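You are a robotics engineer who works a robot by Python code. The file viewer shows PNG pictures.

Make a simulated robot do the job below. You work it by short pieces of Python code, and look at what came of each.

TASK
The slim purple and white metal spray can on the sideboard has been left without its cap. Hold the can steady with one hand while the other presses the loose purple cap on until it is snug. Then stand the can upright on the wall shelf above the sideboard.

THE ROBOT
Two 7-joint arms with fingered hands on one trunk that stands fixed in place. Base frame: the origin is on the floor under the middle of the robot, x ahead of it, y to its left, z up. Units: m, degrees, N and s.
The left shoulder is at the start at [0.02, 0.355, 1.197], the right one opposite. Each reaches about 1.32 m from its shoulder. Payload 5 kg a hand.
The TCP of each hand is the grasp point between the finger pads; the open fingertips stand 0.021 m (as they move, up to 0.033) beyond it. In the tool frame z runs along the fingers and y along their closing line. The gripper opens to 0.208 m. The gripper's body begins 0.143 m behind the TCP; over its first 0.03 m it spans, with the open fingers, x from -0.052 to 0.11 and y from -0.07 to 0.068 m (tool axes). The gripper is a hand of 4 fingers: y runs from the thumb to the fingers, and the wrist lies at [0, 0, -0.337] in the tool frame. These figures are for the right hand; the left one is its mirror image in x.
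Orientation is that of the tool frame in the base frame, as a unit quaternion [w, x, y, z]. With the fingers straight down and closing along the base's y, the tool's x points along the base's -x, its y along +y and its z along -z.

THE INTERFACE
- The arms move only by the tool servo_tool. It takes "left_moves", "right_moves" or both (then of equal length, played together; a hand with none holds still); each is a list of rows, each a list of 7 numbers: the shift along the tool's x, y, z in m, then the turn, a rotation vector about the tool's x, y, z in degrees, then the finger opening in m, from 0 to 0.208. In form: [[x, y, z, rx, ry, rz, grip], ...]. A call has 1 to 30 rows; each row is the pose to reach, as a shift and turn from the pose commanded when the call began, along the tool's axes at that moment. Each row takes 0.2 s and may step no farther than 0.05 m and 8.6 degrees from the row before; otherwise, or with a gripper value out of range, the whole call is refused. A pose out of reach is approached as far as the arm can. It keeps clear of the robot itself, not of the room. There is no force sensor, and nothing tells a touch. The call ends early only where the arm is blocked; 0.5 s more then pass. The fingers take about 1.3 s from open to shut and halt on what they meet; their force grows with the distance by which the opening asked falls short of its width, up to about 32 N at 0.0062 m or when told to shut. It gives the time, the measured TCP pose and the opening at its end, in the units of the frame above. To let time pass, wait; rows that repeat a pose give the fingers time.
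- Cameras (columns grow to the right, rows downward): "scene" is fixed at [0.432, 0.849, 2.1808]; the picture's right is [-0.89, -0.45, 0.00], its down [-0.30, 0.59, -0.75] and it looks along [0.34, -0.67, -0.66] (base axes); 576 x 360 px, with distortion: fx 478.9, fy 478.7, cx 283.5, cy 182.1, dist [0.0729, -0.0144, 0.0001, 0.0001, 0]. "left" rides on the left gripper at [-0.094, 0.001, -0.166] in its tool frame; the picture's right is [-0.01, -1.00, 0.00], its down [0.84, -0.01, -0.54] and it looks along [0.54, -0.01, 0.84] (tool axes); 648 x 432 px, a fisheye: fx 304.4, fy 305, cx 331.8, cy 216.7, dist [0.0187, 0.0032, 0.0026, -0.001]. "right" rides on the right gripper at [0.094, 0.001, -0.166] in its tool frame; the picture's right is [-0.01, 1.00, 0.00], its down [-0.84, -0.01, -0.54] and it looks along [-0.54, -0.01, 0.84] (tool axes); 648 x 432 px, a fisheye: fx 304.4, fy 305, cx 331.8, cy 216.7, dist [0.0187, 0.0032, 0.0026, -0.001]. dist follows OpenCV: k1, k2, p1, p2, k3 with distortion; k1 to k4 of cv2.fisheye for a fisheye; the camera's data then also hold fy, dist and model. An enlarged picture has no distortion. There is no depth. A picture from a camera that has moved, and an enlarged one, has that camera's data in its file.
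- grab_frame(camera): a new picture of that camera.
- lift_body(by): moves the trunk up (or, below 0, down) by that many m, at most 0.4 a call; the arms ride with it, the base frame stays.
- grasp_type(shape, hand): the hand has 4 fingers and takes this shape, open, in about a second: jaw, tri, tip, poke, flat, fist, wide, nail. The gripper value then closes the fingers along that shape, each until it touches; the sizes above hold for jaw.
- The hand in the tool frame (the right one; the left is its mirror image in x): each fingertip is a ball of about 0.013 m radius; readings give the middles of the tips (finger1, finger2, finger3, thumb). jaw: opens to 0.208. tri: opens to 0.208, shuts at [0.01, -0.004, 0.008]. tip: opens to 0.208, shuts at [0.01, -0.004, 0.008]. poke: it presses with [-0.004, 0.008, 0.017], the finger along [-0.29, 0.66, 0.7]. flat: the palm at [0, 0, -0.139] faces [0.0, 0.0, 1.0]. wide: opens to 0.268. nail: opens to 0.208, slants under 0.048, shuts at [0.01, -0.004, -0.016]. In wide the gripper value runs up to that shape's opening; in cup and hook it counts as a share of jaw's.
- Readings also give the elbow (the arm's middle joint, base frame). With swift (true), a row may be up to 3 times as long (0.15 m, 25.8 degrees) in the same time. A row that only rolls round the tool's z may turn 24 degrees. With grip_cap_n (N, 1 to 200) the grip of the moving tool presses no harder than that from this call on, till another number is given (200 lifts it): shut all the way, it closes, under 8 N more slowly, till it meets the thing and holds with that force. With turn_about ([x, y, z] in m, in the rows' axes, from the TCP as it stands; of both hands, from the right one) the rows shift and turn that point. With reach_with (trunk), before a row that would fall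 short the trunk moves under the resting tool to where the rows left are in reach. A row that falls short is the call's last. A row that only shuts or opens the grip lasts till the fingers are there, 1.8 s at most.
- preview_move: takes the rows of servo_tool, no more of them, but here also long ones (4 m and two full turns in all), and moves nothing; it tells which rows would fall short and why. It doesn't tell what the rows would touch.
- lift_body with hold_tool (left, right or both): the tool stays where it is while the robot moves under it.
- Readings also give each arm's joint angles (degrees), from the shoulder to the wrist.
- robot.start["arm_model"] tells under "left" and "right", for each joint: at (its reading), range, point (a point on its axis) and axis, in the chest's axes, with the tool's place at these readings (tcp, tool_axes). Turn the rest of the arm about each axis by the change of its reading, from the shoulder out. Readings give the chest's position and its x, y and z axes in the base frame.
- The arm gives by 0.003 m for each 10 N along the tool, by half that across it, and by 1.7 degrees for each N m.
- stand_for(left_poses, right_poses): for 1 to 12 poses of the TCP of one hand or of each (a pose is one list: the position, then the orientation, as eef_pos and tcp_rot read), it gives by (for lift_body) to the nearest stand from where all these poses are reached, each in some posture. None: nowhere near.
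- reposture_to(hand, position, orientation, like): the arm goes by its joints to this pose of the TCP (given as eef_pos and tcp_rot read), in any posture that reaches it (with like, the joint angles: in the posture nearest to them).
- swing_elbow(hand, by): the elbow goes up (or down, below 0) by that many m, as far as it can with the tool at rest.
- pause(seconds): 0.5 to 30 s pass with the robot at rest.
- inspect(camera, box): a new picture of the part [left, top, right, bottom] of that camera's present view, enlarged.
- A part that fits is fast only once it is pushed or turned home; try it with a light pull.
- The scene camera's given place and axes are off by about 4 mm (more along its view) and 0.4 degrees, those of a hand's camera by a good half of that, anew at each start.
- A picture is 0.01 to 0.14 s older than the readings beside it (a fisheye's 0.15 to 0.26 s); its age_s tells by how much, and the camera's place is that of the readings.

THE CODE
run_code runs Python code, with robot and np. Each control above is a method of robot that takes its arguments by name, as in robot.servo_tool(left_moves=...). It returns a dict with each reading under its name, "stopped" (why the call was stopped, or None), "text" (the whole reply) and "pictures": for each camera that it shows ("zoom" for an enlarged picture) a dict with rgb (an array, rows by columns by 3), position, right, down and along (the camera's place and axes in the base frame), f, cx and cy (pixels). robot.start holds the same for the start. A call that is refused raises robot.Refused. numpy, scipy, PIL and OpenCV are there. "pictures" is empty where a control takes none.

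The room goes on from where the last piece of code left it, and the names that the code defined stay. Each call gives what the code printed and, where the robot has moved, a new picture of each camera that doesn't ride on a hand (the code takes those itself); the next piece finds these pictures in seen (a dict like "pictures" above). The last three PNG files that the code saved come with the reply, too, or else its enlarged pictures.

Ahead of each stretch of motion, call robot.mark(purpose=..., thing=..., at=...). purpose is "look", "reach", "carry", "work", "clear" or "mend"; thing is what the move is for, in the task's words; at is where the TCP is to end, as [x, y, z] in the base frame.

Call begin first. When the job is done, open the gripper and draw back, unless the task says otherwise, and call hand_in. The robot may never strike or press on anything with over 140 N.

Request:
begin()

```text
The code runs in /workdir/runs/start0.
time: 0.0
left_eef_pos: [0.4403, 0.1512, 1.5397]
left_tcp_rot: [-0.001, 0.0, 1.0, 0.001]
left_finger_gap: 0.2077
left_shape: jaw
left_fingertips: [[-0.0291, 0.1173, 0.0079], [0.0289, 0.1173, 0.008], [0.029, -0.1171, 0.008], [-0.0289, -0.1171, 0.0075]]
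left_joint angles: [158.0, 20.0, -106.4, 74.4, -29.8, 115.2, -31.0]
left_elbow: [0.2162, 0.4935, 1.6478]
right_eef_pos: [0.514, -0.25, 1.4908]
right_tcp_rot: [-0.001, 0.0, 1.0, 0.0]
right_finger_gap: 0.2077
right_shape: jaw
right_fingertips: [[0.0289, 0.1158, 0.0091], [-0.0289, 0.1164, 0.0093], [-0.0293, -0.1168, 0.0085], [0.029, -0.1172, 0.0078]]
right_joint angles: [152.0, 28.6, -106.4, 78.2, 140.9, -115.2, -36.6]
right_elbow: [0.2502, -0.5707, 1.6036]
trunk travel left (down, up): [-0.575, 0.046]
chest position: [0.0003, 0.0006, 1.1981]
chest axes: [[1.0, 0.0, -0.0008], [0.0, 1.0, 0.0], [0.0008, 0.0, 1.0]]
at 0 s; pictures: scene
```

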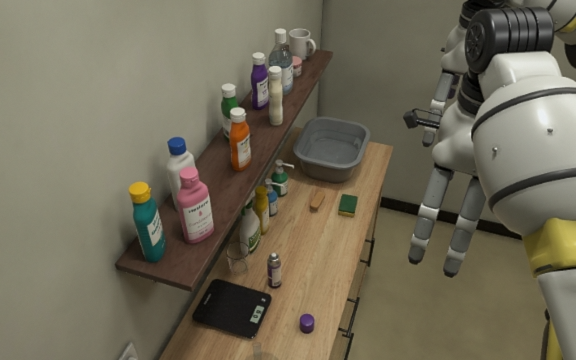

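```python
from PIL import Image
import json
print({k:v for k,v in robot.start.items() if k not in('pictures','text')})
for k,p in robot.start['pictures'].items():
    print(k,{a:b for a,b in p.items() if a!='rgb'})
def save(p,name,s=1):
    im=Image.fromarray(np.asarray(p['rgb']).astype(np.uint8))
    if s!=1: im=im.resize((int(im.width*s),int(im.height*s)),Image.LANCZOS)
    im.save(name)
L0=robot.grab_frame(camera='left'); R0=robot.grab_frame(camera='right')
print(L0['text'])
print({a:b for a,b in L0['pictures']['left'].items() if a!='rgb'})
print({a:b for a,b in R0['pictures']['right'].items() if a!='rgb'})
save(robot.start['pictures']['scene'],'s0.png',2.5)
save(L0['pictures']['left'],'l0.png',2)
save(R0['pictures']['right'],'r0.png',2)
```

```text
{'stopped': None, 'time': 0.0, 'left_eef_pos': [0.4403, 0.1512, 1.5397], 'left_tcp_rot': [-0.001, 0.0, 1.0, 0.001], 'left_finger_gap': 0.2077, 'left_shape': 'jaw', 'left_fingertips': [[-0.0291, 0.1173, 0.0079], [0.0289, 0.1173, 0.008], [0.029, -0.1171, 0.008], [-0.0289, -0.1171, 0.0075]], 'left_joint angles': [158.0, 20.0, -106.4, 74.4, -29.8, 115.2, -31.0], 'left_elbow': [0.2162, 0.4935, 1.6478], 'right_eef_pos': [0.514, -0.25, 1.4908], 'right_tcp_rot': [-0.001, 0.0, 1.0, 0.0], 'right_finger_gap': 0.2077, 'right_shape': 'jaw', 'right_fingertips': [[0.0289, 0.1158, 0.0091], [-0.0289, 0.1164, 0.0093], [-0.0293, -0.1168, 0.0085], [0.029, -0.1172, 0.0078]], 'right_joint angles': [152.0, 28.6, -106.4, 78.2, 140.9, -115.2, -36.6], 'right_elbow': [0.2502, -0.5707, 1.6036], 'trunk travel left (down, up)': [-0.575, 0.046], 'chest position': [0.0003, 0.0006, 1.1981], 'chest axes': [[1.0, 0.0, -0.0008], [0.0, 1.0, 0.0], [0.0008, 0.0, 1.0]], 'arm_model': {'left': {'at': [158.04, 20.04, -106.41, 74.43, -29.75, 115.16, -30.96], 'range':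 [[-66.0, 170.0], [-23.0, 147.0], [-147.0, 147.0], [2.0, 144.0], [-164.0, 164.0], [-115.0, 115.0], [-172.0, 172.0]], 'point': [[0.02, 0.2686, 0.0], [0.02, 0.3553, 0.0], [0.0737, 0.4077, 0.1332], [0.2134, 0.4964, 0.4514], [0.2922, 0.4009, 0.5447], [0.441, 0.1526, 0.6809], [0.441, 0.1526, 0.6259]], 'axis': [[0.0, -1.0, 0.0], [-0.9274, 0.0, 0.374], [-0.3514, -0.3426, -0.8713], [0.8534, 0.2655, -0.4486], [-0.4652, 0.7761, -0.4257], [0.8576, 0.5143, 0.0006], [-0.0008, 0.0002, 1.0]], 'slides': [False, False, False, False, False, False, False], 'tcp': [0.4412, 0.1525, 0.3437], 'tool_axes': [[-1.0, 0.0001, -0.0008], [0.0001, 1.0, -0.0002], [0.0008, -0.0002, -1.0]]}, 'right': {'at': [151.96, 28.61, -106.37, 78.19, 140.9, -115.16, -36.61], 'range': [[-66.0, 170.0], [-23.0, 147.0], [-147.0, 147.0], [2.0, 144.0], [-164.0, 164.0], [-115.0, 115.0], [-172.0, 172.0]], 'point': [[0.02, -0.2686, 0.0], [0.02, -0.3553, 0.0], [0.0831, -0.4285, 0.1185], [0.2476, -0.568, 0.405], [0.3403, -0.4825, 0.4952], [0.5128, -0.2501, 0.6314], [0.5128, -0.2501, 0.5764]], 'axis': [[0.0, -1.0, 0.0], [0.8826, 0.0, -0.4701], [0.4127, -0.4788, 0.7749], [-0.7834, 0.2474, 0.5701], [0.5393, 0.7266, 0.4258], [0.8028, -0.5963, 0.0007], [0.0009, 0.0001, -1.0]], 'slides': [False, False, False, False, False, False, False], 'tcp': [0.5131, -0.25, 0.2943], 'tool_axes': [[-1.0, -0.0001, -0.0009], [-0.0001, 1.0, 0.0001], [0.0009, 0.0001, -1.0]]}}}
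scene {'position': array([0.432 , 0.849 , 2.1808]), 'right': array([-0.8934, -0.4493,  0.    ]), 'down': array([-0.2982,  0.593 , -0.748 ]), 'along': array([ 0.336 , -0.6683, -0.6637]), 'f': 478.9, 'cx': 283.5, 'cy': 182.1, 'fy': 478.7, 'dist': array([ 0.0729, -0.0144,  0.0001,  0.0001,  0.    ]), 'model': 'radial', 'age_s': 0.082}
right {'position': array([ 0.418 , -0.2475,  1.6577]), 'right': array([ 1.440e-02,  9.999e-01, -2.000e-04]), 'down': array([ 0.8428, -0.012 ,  0.5381]), 'along': array([ 0.5381, -0.008 , -0.8429]), 'f': 304.4, 'cx': 331.8, 'cy': 216.7, 'fy': 305.0, 'dist': array([ 0.0187,  0.0032,  0.0026, -0.001 ]), 'model': 'fisheye', 'age_s': 0.172}
left {'position': array([0.5353, 0.1532, 1.7062]), 'right': array([ 0.0159, -0.9999,  0.001 ]), 'down': array([-0.8429, -0.0128,  0.538 ]), 'along': array([-0.538 , -0.0094, -0.8429]), 'f': 304.4, 'cx': 331.8, 'cy': 216.7, 'fy': 305.0, 'dist': array([ 0.0187,  0.0032,  0.0026, -0.001 ]), 'model': 'fisheye', 'age_s': 0.198}
taken
{'position': array([0.5353, 0.1532, 1.7062]), 'right': array([ 0.0159, -0.9999,  0.001 ]), 'down': array([-0.8429, -0.0128,  0.538 ]), 'along': array([-0.538 , -0.0094, -0.8429]), 'f': 304.4, 'cx': 331.8, 'cy': 216.7, 'fy': 305.0, 'dist': array([ 0.0187,  0.0032,  0.0026, -0.001 ]), 'model': 'fisheye', 'age_s': 0.198}
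{'position': array([ 0.418 , -0.2475,  1.6577]), 'right': array([ 1.440e-02,  9.999e-01, -2.000e-04]), 'down': array([ 0.8428, -0.012 ,  0.5381]), 'along': array([ 0.5381, -0.008 , -0.8429]), 'f': 304.4, 'cx': 331.8, 'cy': 216.7, 'fy': 305.0, 'dist': array([ 0.0187,  0.0032,  0.0026, -0.001 ]), 'model': 'fisheye', 'age_s': 0.172}
at 0 s; pictures: s0.png, l0.png, r0.png
```

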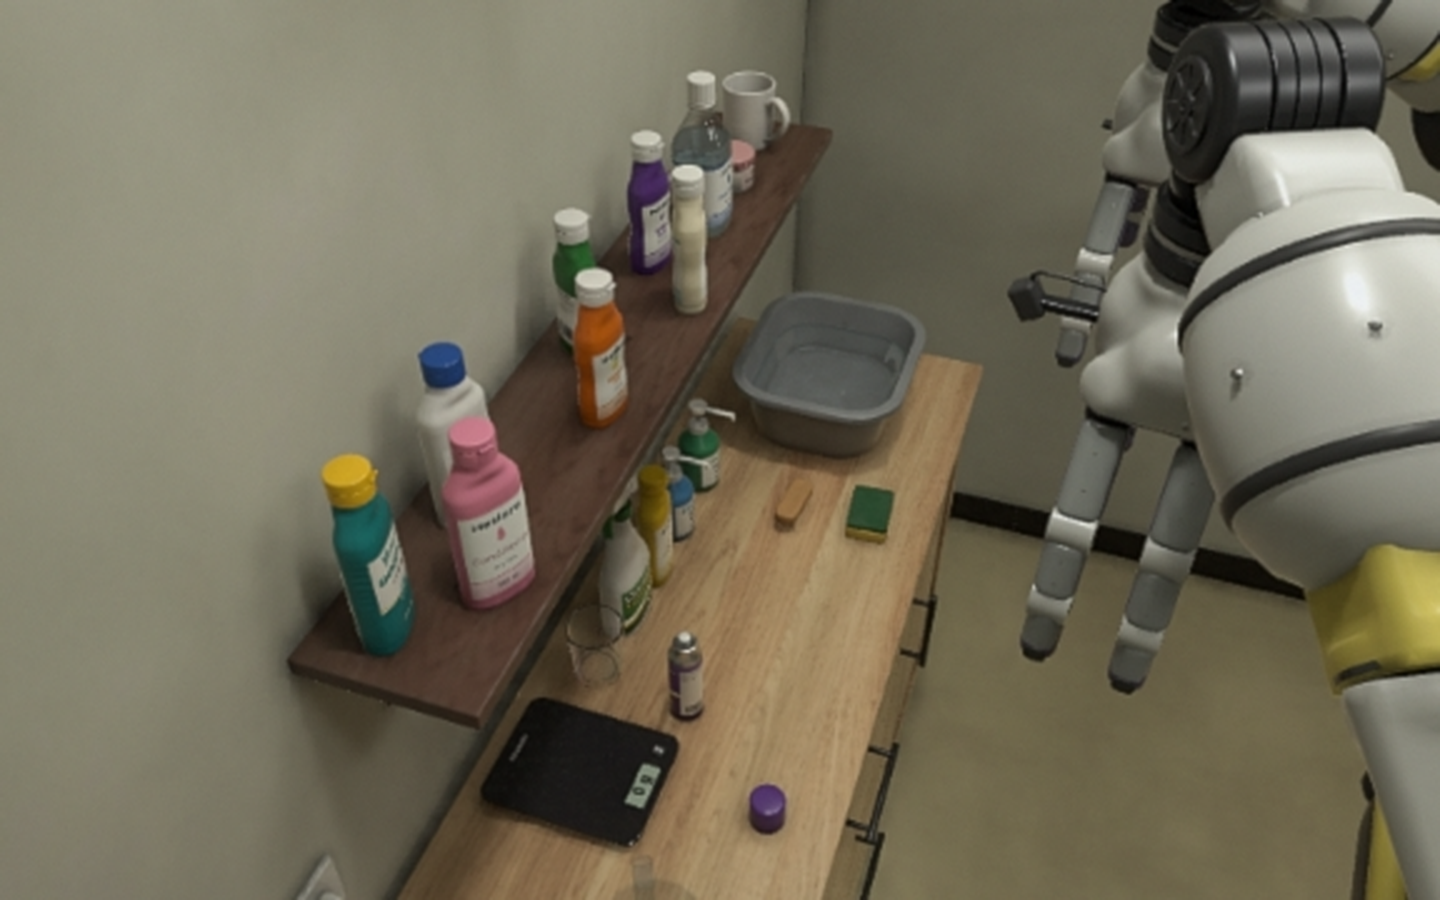

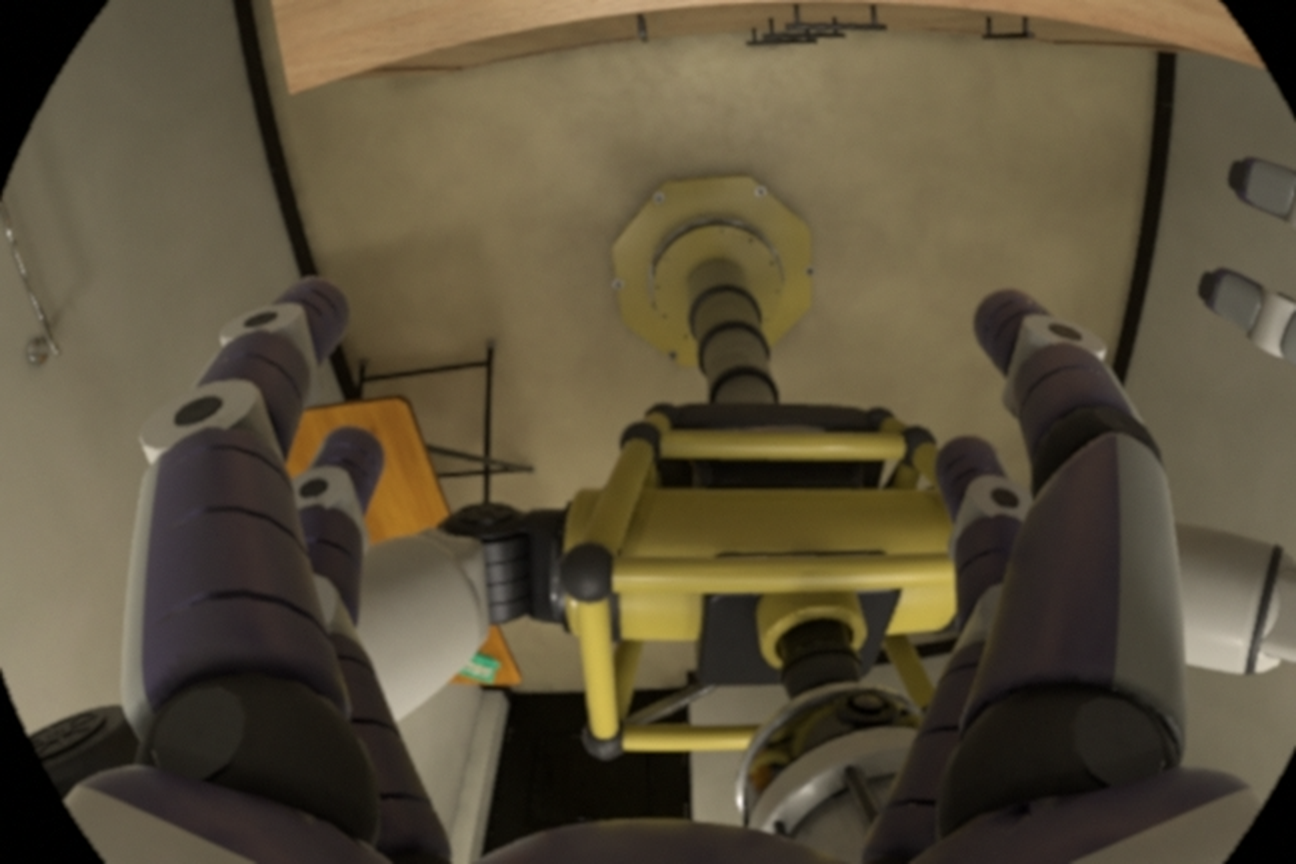

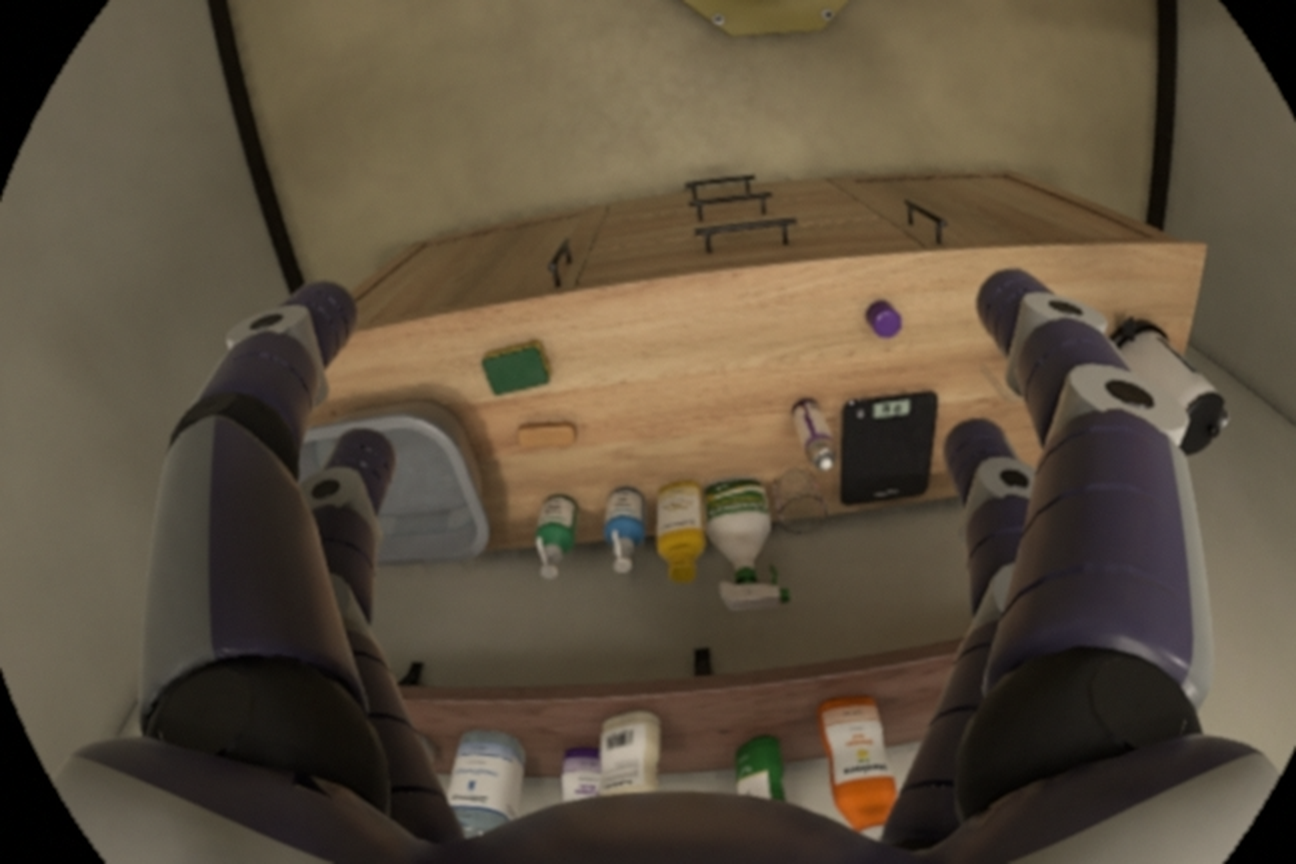

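```python
def info(p): return {a:(np.round(b,5).tolist() if isinstance(b,np.ndarray) else b) for a,b in p.items() if a!='rgb'}
Z1=robot.inspect(camera='scene',box=[245,240,335,345])['pictures']['zoom']
Z2=robot.inspect(camera='right',box=[380,140,480,250])['pictures']['zoom']
print(info(Z1),Z1['rgb'].shape);print(info(Z2),Z2['rgb'].shape)
save(Z1,'z1.png');save(Z2,'z2.png')
```

```text
{'position': [0.432, 0.849, 2.1808], 'right': [-0.8934, -0.4493, 0.0], 'down': [-0.2982, 0.593, -0.748], 'along': [0.336, -0.6683, -0.6637], 'f': 1653.0, 'cx': 265.6, 'cy': -199.5, 'age_s': 0.082} (358, 576, 3)
{'position': [0.418, -0.2475, 1.6577], 'right': [0.0144, 0.9999, -0.0002], 'down': [0.8428, -0.012, 0.5381], 'along': [0.5381, -0.008, -0.8429], 'f': 1635.2, 'cx': -247.1, 'cy': 454.2, 'age_s': 0.172} (648, 648, 3)
at 0 s; pictures: z1.png, z2.png
```

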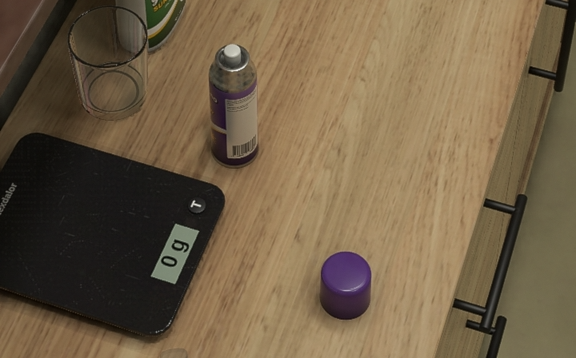

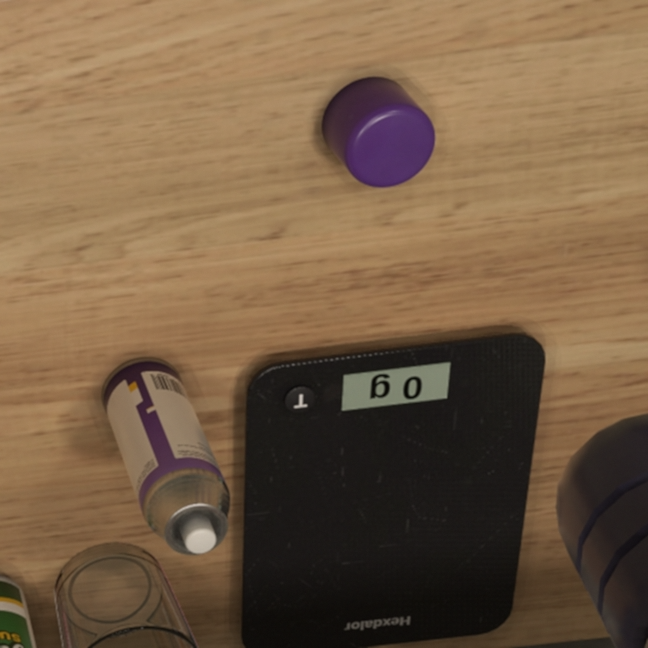

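```python
import cv2
from scipy.spatial.transform import Rotation as Rot
def ray(p,u,v):
    m=p.get('model')
    fx=p['f']; fy=p.get('fy',fx)
    if m=='fisheye':
        K=np.array([[fx,0,p['cx']],[0,fy,p['cy']],[0,0,1.]])
        x,y=cv2.fisheye.undistortPoints(np.array([[[u,v]]],float),K,np.array(p['dist'],float))[0,0]
    elif m=='radial':
        K=np.array([[fx,0,p['cx']],[0,fy,p['cy']],[0,0,1.]])
        x,y=cv2.undistortPoints(np.array([[[u,v]]],float),K,np.array(p['dist'],float))[0,0]
    else:
        x,y=(u-p['cx'])/fx,(v-p['cy'])/fy
    d=x*np.array(p['right'])+y*np.array(p['down'])+np.array(p['along'])
    return np.array(p['position'],float),d/np.linalg.norm(d)
def proj(p,X):
    X=np.atleast_2d(X)-np.array(p['position'])
    c=np.stack([X@np.array(p['right']),X@np.array(p['down']),X@np.array(p['along'])],1)
    m=p.get('model'); fx=p['f']; fy=p.get('fy',fx)
    K=np.array([[fx,0,p['cx']],[0,fy,p['cy']],[0,0,1.]])
    if m=='fisheye':
        return cv2.fisheye.projectPoints(c[None],np.zeros(3),np.zeros(3),K,np.array(p['dist'],float))[0][0]
    if m=='radial':
        return cv2.projectPoints(c,np.zeros(3),np.zeros(3),K,np.array(p['dist'],float))[0][:,0]
    return np.stack([fx*c[:,0]/c[:,2]+p['cx'],fy*c[:,1]/c[:,2]+p['cy']],1)
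def tri(*obs):
    A=np.zeros((3,3));b=np.zeros(3);rs=[ray(*o) for o in obs]
    for o,d in rs:
        M=np.eye(3)-np.outer(d,d);A+=M;b+=M@o
    X=np.linalg.solve(A,b)
    return X,[round(float(np.linalg.norm(np.cross(X-o,d))),4) for o,d in rs]
def onz(p,u,v,z):
    o,d=ray(p,u,v);return o+d*(z-o[2])/d[2]
np.set_printoptions(precision=4,suppress=True)
print('nozzle',tri((Z1,232,50),(Z2,200,538)))
print('cap top',tri((Z1,346,271.5),(Z2,390,147)))
print('T',tri((Z1,197,205.5),(Z2,300,400)))
S0=robot.start['pictures']['scene'];Rr=R0['pictures']['right']
Z3=robot.inspect(camera='scene',box=[250,245,300,295])['pictures']['zoom']
Z4=robot.inspect(camera='right',box=[385,190,435,245])['pictures']['zoom']
Z5=robot.inspect(camera='scene',box=[100,20,340,300])['pictures']['zoom']
for z in (Z3,Z4,Z5):print(info(z),z['rgb'].shape)
save(Z3,'z3.png',2);save(Z4,'z4.png',1.5);save(Z5,'z5.png',2)
```

```text
nozzle (array([ 0.9062, -0.0284,  0.9822]), [0.0029, 0.0029])
cap top (array([0.7402, 0.0718, 0.8723]), [0.0015, 0.0015])
T (array([0.9014, 0.0584, 0.8521]), [0.0013, 0.0013])
{'position': [0.432, 0.849, 2.1808], 'right': [-0.8934, -0.4493, 0.0], 'down': [-0.2982, 0.593, -0.748], 'along': [0.336, -0.6683, -0.6637], 'f': 3454.2, 'cx': 348.9, 'cy': -453.1, 'age_s': 0.082} (358, 576, 3)
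{'position': [0.418, -0.2475, 1.6577], 'right': [0.0144, 0.9999, -0.0002], 'down': [0.8428, -0.012, 0.5381], 'along': [0.5381, -0.008, -0.8429], 'f': 2417.3, 'cx': -316.1, 'cy': 317.4, 'age_s': 0.172} (648, 648, 3)
{'position': [0.432, 0.849, 2.1808], 'right': [-0.8934, -0.4493, 0.0], 'down': [-0.2982, 0.593, -0.748], 'along': [0.336, -0.6683, -0.6637], 'f': 617.3, 'cx': 368.6, 'cy': 207.0, 'age_s': 0.082} (358, 576, 3)
at 0 s; pictures: z3.png, z4.png, z5.png
```

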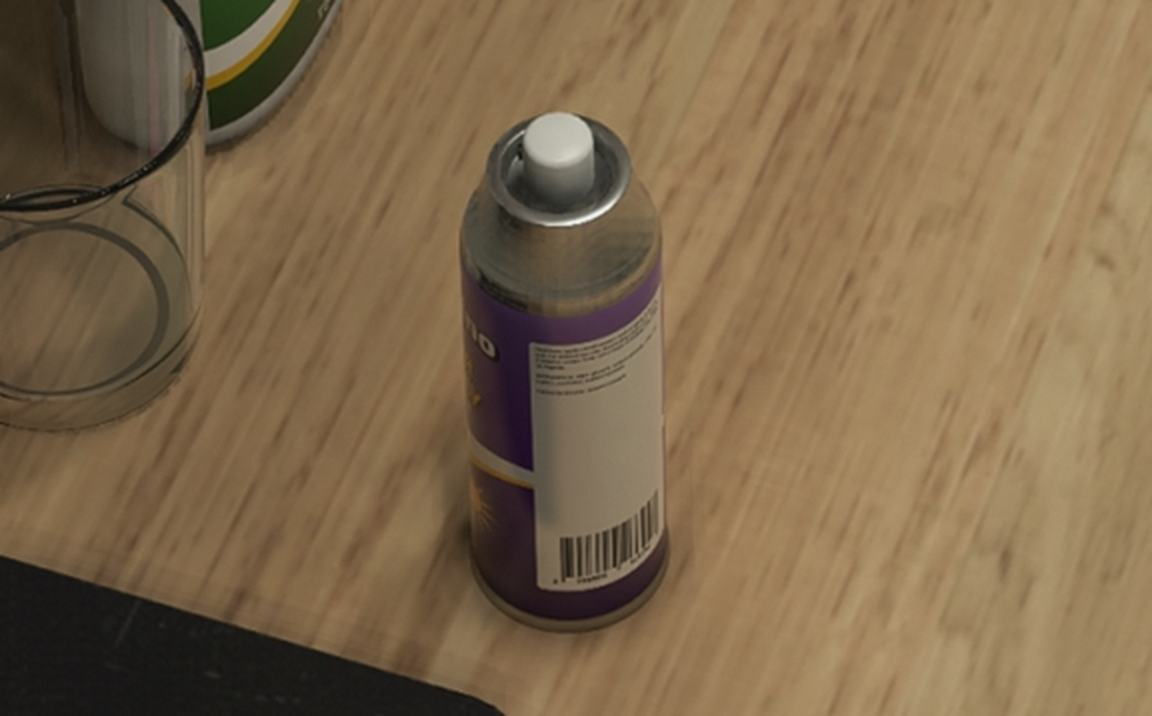

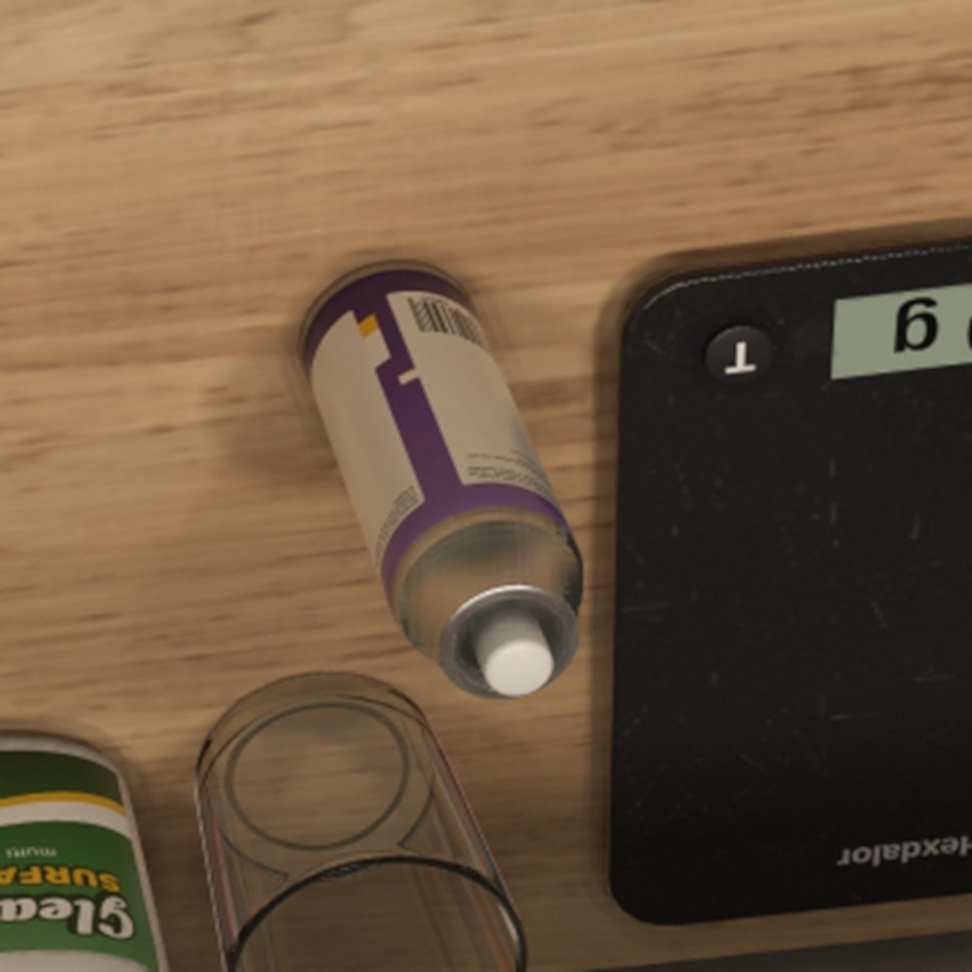

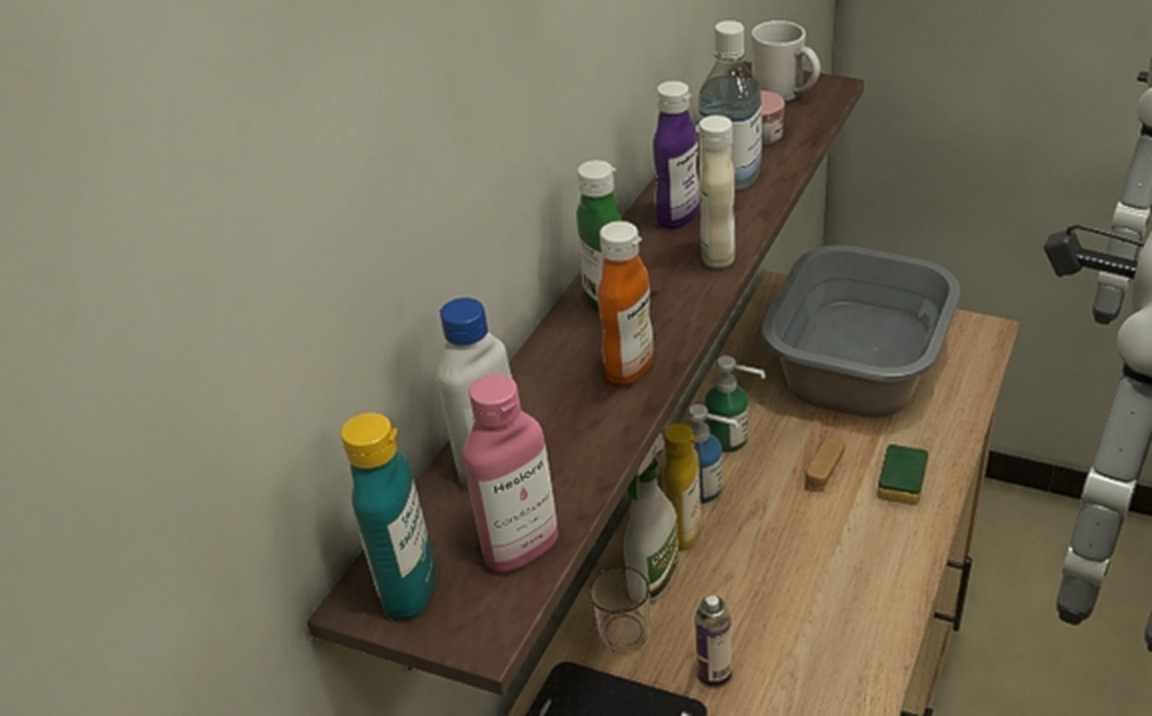

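```python
Z6=robot.inspect(camera='right',box=[270,300,490,420])['pictures']['zoom']
Z7=robot.inspect(camera='scene',box=[190,60,310,200])['pictures']['zoom']
Z8=robot.inspect(camera='scene',box=[105,130,260,300])['pictures']['zoom']
for z in (Z6,Z7,Z8):print(info(z),z['rgb'].shape)
save(Z6,'z6.png',2);save(Z7,'z7.png',2);save(Z8,'z8.png',2)
```

```text
{'position': [0.418, -0.2475, 1.6577], 'right': [0.0144, 0.9999, -0.0002], 'down': [0.8428, -0.012, 0.5381], 'along': [0.5381, -0.008, -0.8429], 'f': 707.2, 'cx': 169.8, 'cy': -82.3, 'age_s': 0.172} (648, 648, 3)
{'position': [0.432, 0.849, 2.1808], 'right': [-0.8934, -0.4493, 0.0], 'down': [-0.2982, 0.593, -0.748], 'along': [0.336, -0.6683, -0.6637], 'f': 1231.0, 'cx': 373.7, 'cy': 312.3, 'age_s': 0.082} (358, 576, 3)
{'position': [0.432, 0.849, 2.1808], 'right': [-0.8934, -0.4493, 0.0], 'down': [-0.2982, 0.593, -0.748], 'along': [0.336, -0.6683, -0.6637], 'f': 1012.8, 'cx': 499.5, 'cy': 110.0, 'age_s': 0.082} (358, 576, 3)
at 0 s; pictures: z6.png, z7.png, z8.png
```

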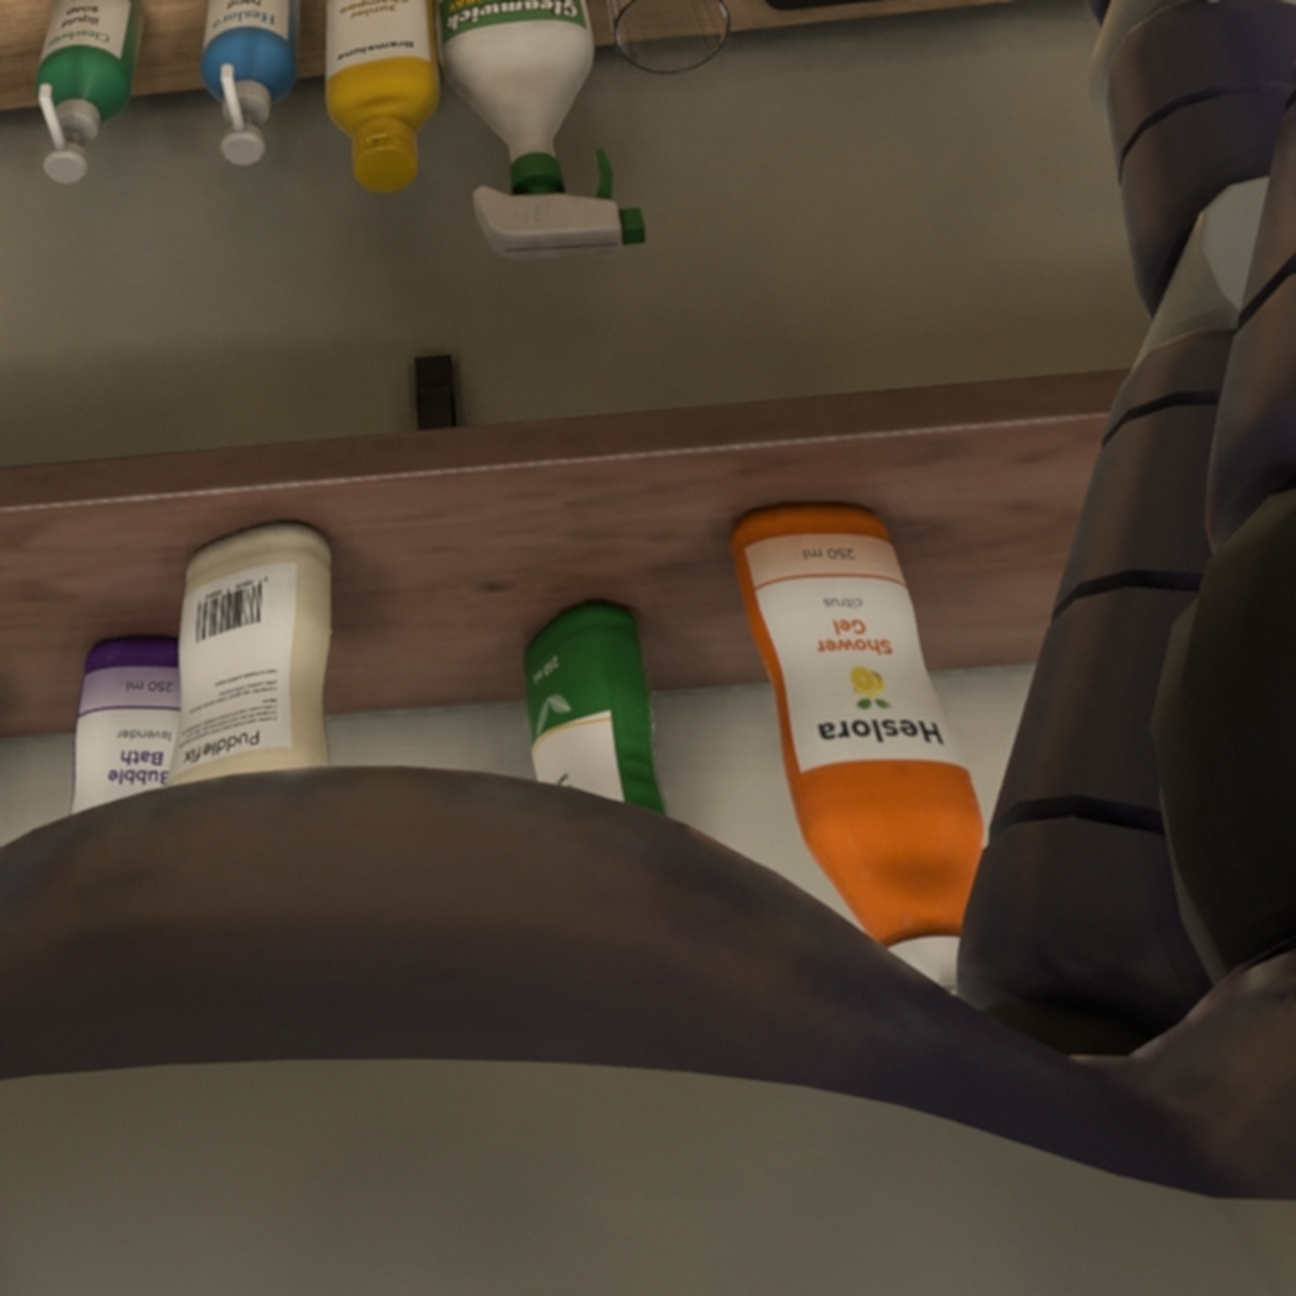

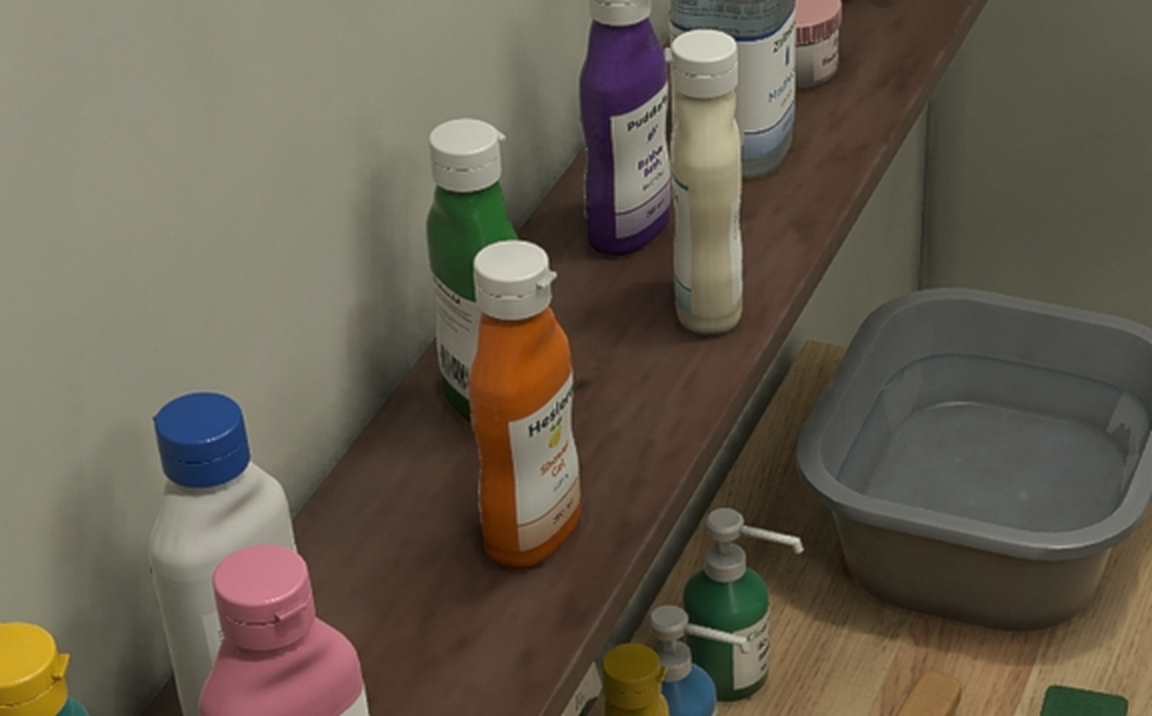

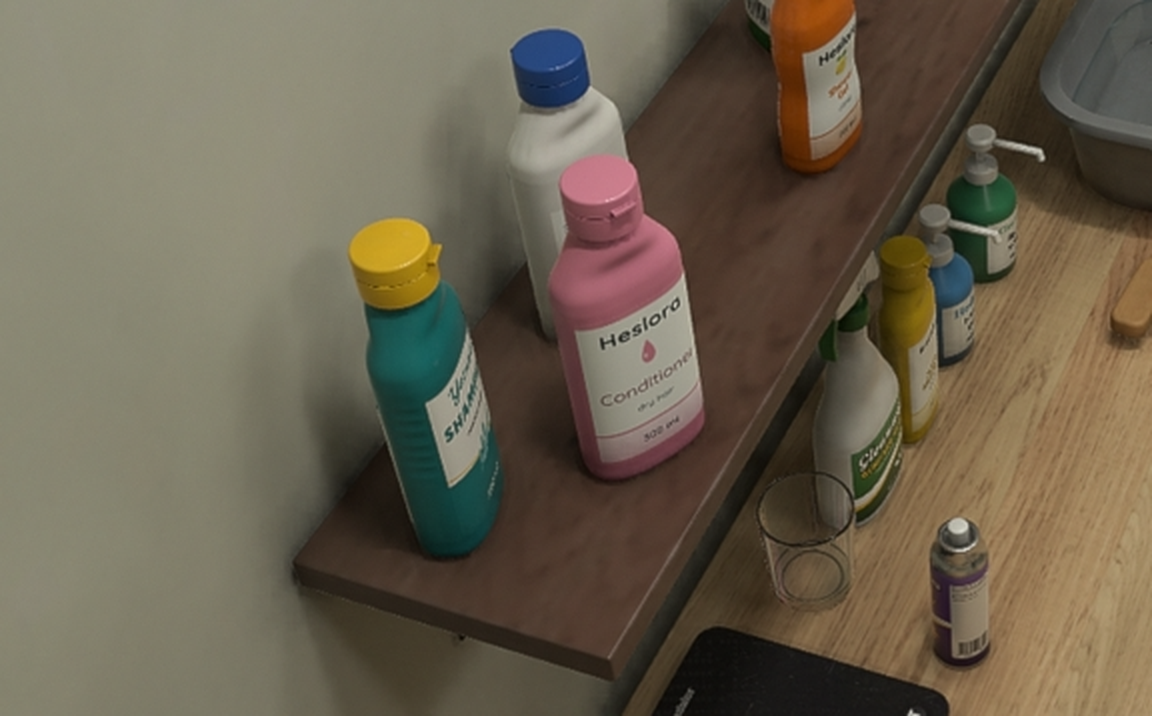

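```python
h=lambda p,u,v,s=2:(p,(u+.5)/s-.5,(v+.5)/s-.5)
print('lemon',tri(h(Z6,867,681),h(Z7,556,437)))
print('250ml',tri(h(Z6,828,554),h(Z7,563,514)))
print('250ml purple',tri(h(Z6,148,686),h(Z7,656,210)))
print('pump green',tri(h(Z6,65,165),h(Z7,724,519)))
print('pump blue',tri(h(Z6,243,148),h(Z7,668,616)))
print('nozzle',tri(h(Z3,559,139),h(Z4,517,665,1.5)))
# shelf front edge: planes intersection
def plane(p,a,b,s=2):
    o,d1=ray(*h(p,*a,s));_,d2=ray(*h(p,*b,s));n=np.cross(d1,d2);n/=np.linalg.norm(n);return n,n@o
def edge(P,Q,y):
    A=np.array([P[0],Q[0],[0,1,0]]);return np.linalg.solve(A,[P[1],Q[1],y])
P=plane(Z6,(0,510),(1105,414));Q=plane(Z5,(503,678),(863,82))
print('front edge',edge(P,Q,0.3),edge(P,Q,-0.3))
P=plane(Z6,(0,738),(1030,665));Q=plane(Z5,(310,622),(650,186))
print('back edge',edge(P,Q,0.3),edge(P,Q,-0.3))
for z in (1.34,1.35,1.36,1.37,1.38):
    print(z,[onz(*h(Z5,u,v),z) for u,v in [(503,678),(863,82),(310,622)]])
```

```text
lemon (array([ 0.9993, -0.0512,  1.3721]), [0.0037, 0.0037])
250ml (array([ 0.9982, -0.0513,  1.3202]), [0.0027, 0.0027])
250ml purple (array([ 1.0996, -0.3473,  1.3214]), [0.0032, 0.0032])
pump green (array([ 1.098 , -0.4391,  0.9964]), [0.0045, 0.0045])
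pump blue (array([ 1.0834, -0.3215,  0.997 ]), [0.0042, 0.0042])
nozzle (array([ 0.9063, -0.0284,  0.9823]), [0.0023, 0.0023])
front edge [0.9195 0.3    1.2855] [ 0.9932 -0.3     1.2887]
back edge [1.1137 0.3    1.2906] [ 1.1879 -0.3     1.291 ]
1.34 [array([0.8836, 0.383 , 1.34  ]), array([ 1.0243, -0.74  ,  1.34  ]), array([1.0661, 0.4091, 1.34  ])]
1.35 [array([0.8782, 0.3885, 1.35  ]), array([ 1.0173, -0.7211,  1.35  ]), array([1.0586, 0.4144, 1.35  ])]
1.36 [array([0.8728, 0.3941, 1.36  ]), array([ 1.0102, -0.7022,  1.36  ]), array([1.051 , 0.4196, 1.36  ])]
1.37 [array([0.8675, 0.3996, 1.37  ]), array([ 1.0032, -0.6833,  1.37  ]), array([1.0435, 0.4248, 1.37  ])]
1.38 [array([0.8621, 0.4052, 1.38  ]), array([ 0.9961, -0.6644,  1.38  ]), array([1.036 , 0.4301, 1.38  ])]
at 0 s; pictures: none, as the robot has not moved
```

```python
zs=1.292
for n,(p,u,v) in dict(corner=(Z5,503,678),far=(Z5,863,82),backc=(Z5,310,622),orange_near=(Z7,520,568),orange_r=(Z7,581,522),cream_near=(Z7,710,336),green=(Z7,462,418),pink_near=(Z8,612,481),pink_right=(Z8,704,432),teal_near=(Z8,452,558),white=(Z8,550,340)).items():
    print(n,onz(*h(p,u,v),zs))
# bottle tops given heights
for n,(p,u,v),zz in [('orange top',(Z7,511,260),[1.45,1.46,1.47,1.48]),('pink top',(Z8,599,180),[1.47,1.49,1.5,1.51]),('white top',(Z8,549,53),[1.47,1.49,1.5,1.51,1.53]),('teal top',(Z8,390,247),[1.47,1.49,1.5,1.51]),('cream top',(Z7,704,47),[1.45,1.46,1.47,1.48])]:
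    print(n,[onz(*h(p,u,v),z) for z in zz])
for n,(u,v) in dict(o1=(737,520),o2=(885,510),c1=(190,555),c2=(328,535),g1=(528,640),g2=(632,608)).items():
    print(n,onz(*h(Z6,u,v),zs))
# table
P=plane(Rr,(560,293),(1000,246));Q=plane(S0,(823,895),(982,367),2.5)
print('table edge',edge(P,Q,0.3),edge(P,Q,-0.3))
print('glass bottom',tri(h(Z1,112,88,1),h(Z4,317,775,1.5)))
print('sponge',tri(h(S0,871,508,2.5),h(Rr,516,371)))
```

```text
corner [0.9093 0.3564 1.292 ]
far [ 1.0581 -0.8307  1.292 ]
backc [1.1023 0.384  1.292 ]
orange_near [ 1.0173 -0.0317  1.292 ]
orange_r [ 1.0069 -0.0824  1.292 ]
cream_near [ 1.0259 -0.2793  1.292 ]
green [ 1.1197 -0.1363  1.292 ]
pink_near [0.98   0.2571 1.292 ]
pink_right [0.9534 0.201  1.292 ]
teal_near [1.0271 0.3438 1.292 ]
white [1.0808 0.179  1.292 ]
orange top [array([ 1.0483, -0.0936,  1.45  ]), array([ 1.0399, -0.0807,  1.46  ]), array([ 1.0315, -0.0678,  1.47  ]), array([ 1.023 , -0.0549,  1.48  ])]
pink top [array([1.0002, 0.2011, 1.47  ]), array([0.9842, 0.2193, 1.49  ]), array([0.9762, 0.2285, 1.5   ]), array([0.9682, 0.2376, 1.51  ])]
white top [array([1.0926, 0.1198, 1.47  ]), array([1.074 , 0.1403, 1.49  ]), array([1.0647, 0.1506, 1.5   ]), array([1.0554, 0.1609, 1.51  ]), array([1.0369, 0.1814, 1.53  ])]
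teal top [array([1.0662, 0.2945, 1.47  ]), array([1.0484, 0.3101, 1.49  ]), array([1.0394, 0.3179, 1.5   ]), array([1.0305, 0.3257, 1.51  ])]
cream top [array([ 1.0638, -0.3482,  1.45  ]), array([ 1.0552, -0.3318,  1.46  ]), array([ 1.0465, -0.3154,  1.47  ]), array([ 1.0379, -0.299 ,  1.48  ])]
o1 [ 1.0141 -0.0801  1.292 ]
o2 [ 1.0074 -0.0159  1.292 ]
c1 [ 1.0379 -0.3247  1.292 ]
c2 [ 1.0231 -0.2618  1.292 ]
g1 [ 1.112  -0.1671  1.292 ]
g2 [ 1.0846 -0.1198  1.292 ]
table edge [0.6213 0.3    0.8018] [ 0.6958 -0.3     0.815 ]
glass bottom (array([ 1.0487, -0.0335,  0.8388]), [0.0038, 0.0038])
sponge (array([ 0.8108, -0.472 ,  0.8709]), [0.0028, 0.0028])
at 0 s; pictures: none, as the robot has not moved
```

```python
Z9=robot.inspect(camera='scene',box=[285,305,330,340])['pictures']['zoom']
Z10=robot.inspect(camera='right',box=[422,140,462,180])['pictures']['zoom']
for z in (Z9,Z10):print(info(z),z['rgb'].shape)
save(Z9,'z9.png',2);save(Z10,'z10.png',1.5)
```

```text
{'position': [0.432, 0.849, 2.1808], 'right': [-0.8934, -0.4493, 0.0], 'down': [-0.2982, 0.593, -0.748], 'along': [0.336, -0.6683, -0.6637], 'f': 4978.6, 'cx': 40.1, 'cy': -1271.3, 'age_s': 0.082} (358, 576, 3)
{'position': [0.418, -0.2475, 1.6577], 'right': [0.0144, 0.9999, -0.0002], 'down': [0.8428, -0.012, 0.5381], 'along': [0.5381, -0.008, -0.8429], 'f': 2417.3, 'cx': -607.1, 'cy': 803.9, 'age_s': 0.172} (648, 648, 3)
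at 0 s; pictures: z9.png, z10.png
```

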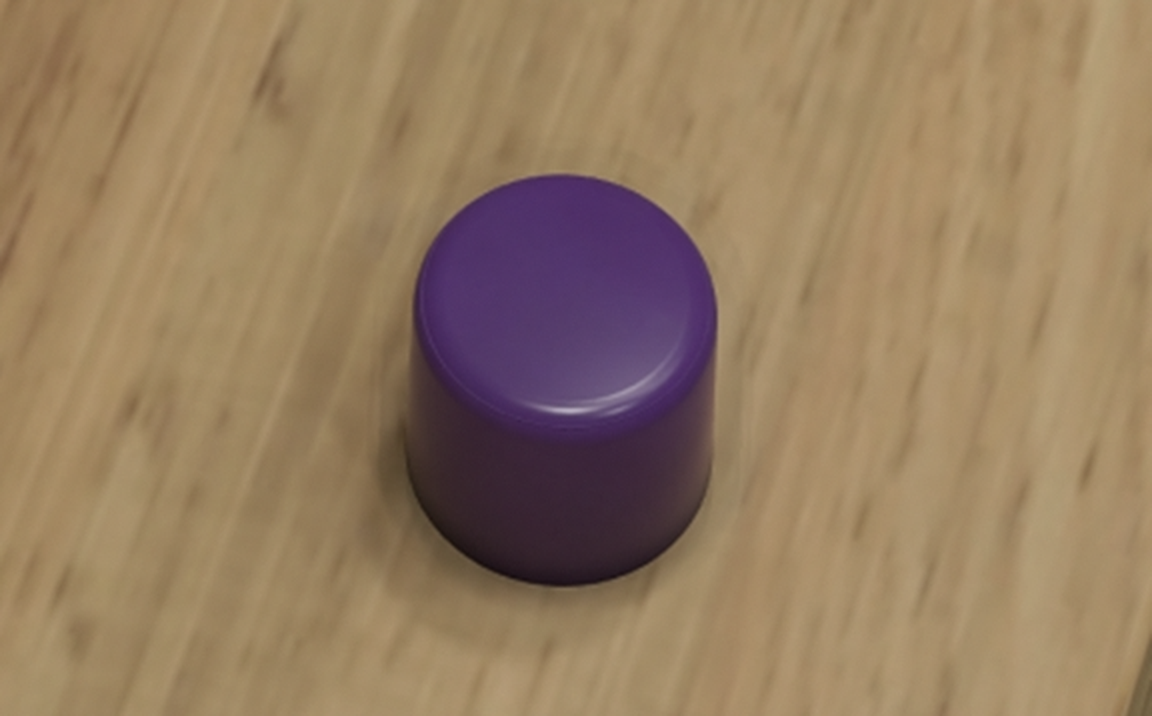

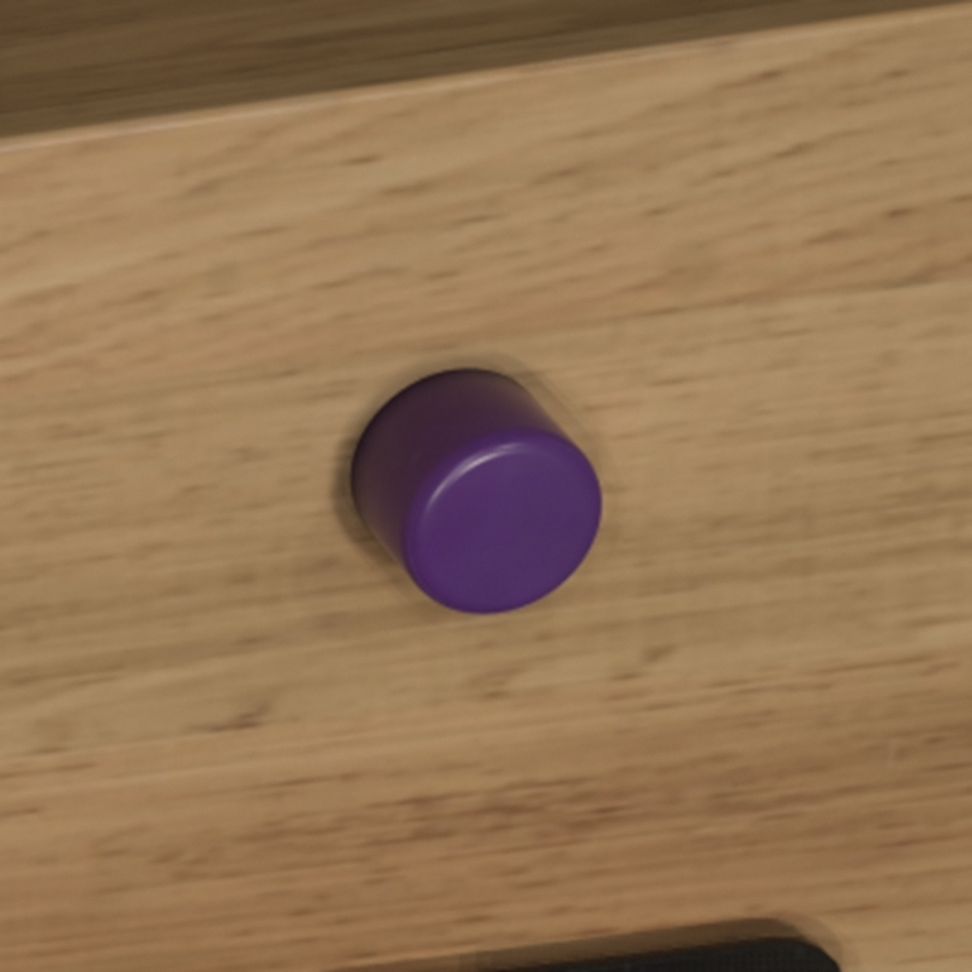

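```python
from scipy.optimize import least_squares
def circ(c,r,n=90,ax=None):
    t=np.linspace(0,2*np.pi,n,endpoint=False)
    P=np.stack([r*np.cos(t),r*np.sin(t),0*t],1)
    if ax is not None:
        ax=np.array(ax,float);ax/=np.linalg.norm(ax);P=Rot.align_vectors([ax],[[0,0,1]])[0].apply(P)
    return P+np.array(c)
from scipy.spatial import ConvexHull
def hull_dist(pts2,q):
    H=ConvexHull(pts2);return (np.atleast_2d(q)@H.equations[:,:2].T+H.equations[:,2]).max(1)
def purple_outline(p,sub=2):
    im=np.asarray(p['rgb']).astype(float)
    m=((im[...,2]-im[...,1]>-8)).astype(np.uint8)
    m=cv2.morphologyEx(m,cv2.MORPH_OPEN,np.ones((3,3),np.uint8))
    cs,_=cv2.findContours(m,cv2.RETR_EXTERNAL,cv2.CHAIN_APPROX_NONE)
    return cs
def capmodel(x,y,z0,H,r,e=0.004):
    P=[circ([x,y,z0],r)]
    for a in np.linspace(0,np.pi/2,5):
        P.append(circ([x,y,z0+H-e+e*np.sin(a)],r-e+e*np.cos(a)))
    return np.vstack(P)
def best(cs,pt):
    return [c for c in cs if cv2.pointPolygonTest(c,pt,False)>0][0][::3,0].astype(float)
o9=best(purple_outline(Z9),(280,180));o10=best(purple_outline(Z10),(320,330))
def f(v):
    M=capmodel(*v[:5]);return np.r_[hull_dist(proj(Z9,M)+v[5:7]*0+np.array([v[5],0]),o9)+.5,hull_dist(proj(Z10,M),o10)+.5]
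r=least_squares(f,[.74,.072,.83,.04,.023,0,0],loss='soft_l1',x_scale=[.001]*5+[1,1]);print(r.x,np.abs(r.fun).mean())
def overlay(p,sets,name,s=2):
    im=np.array(Image.fromarray(np.asarray(p['rgb']).astype(np.uint8)).resize((int(p['rgb'].shape[1]*s),int(p['rgb'].shape[0]*s)),Image.LANCZOS))
    for X in sets:
        for u,v in proj(p,X):
            if np.isfinite(u) and abs(u)<5000 and abs(v)<5000: cv2.circle(im,(int(round((u+.5)*s-.5)),int(round((v+.5)*s-.5))),1,(0,255,0),-1)
    Image.fromarray(im).save(name)
def prof(x,y,z0):
    return [circ([x,y,z0+a],b) for a,b in [(0,.0225),(.112,.0225),(.135,.016),(.149,.0075)]]
overlay(Z3,prof(.9063,-.0284,.833),'a.png');overlay(Z4,prof(.9063,-.0284,.833),'b.png',1.5)
```

```text
[ 0.7382  0.0716  0.832   0.0442  0.0224 -9.8308  0.    ] 0.6293254305022359
at 0 s; pictures: a.png, b.png
```

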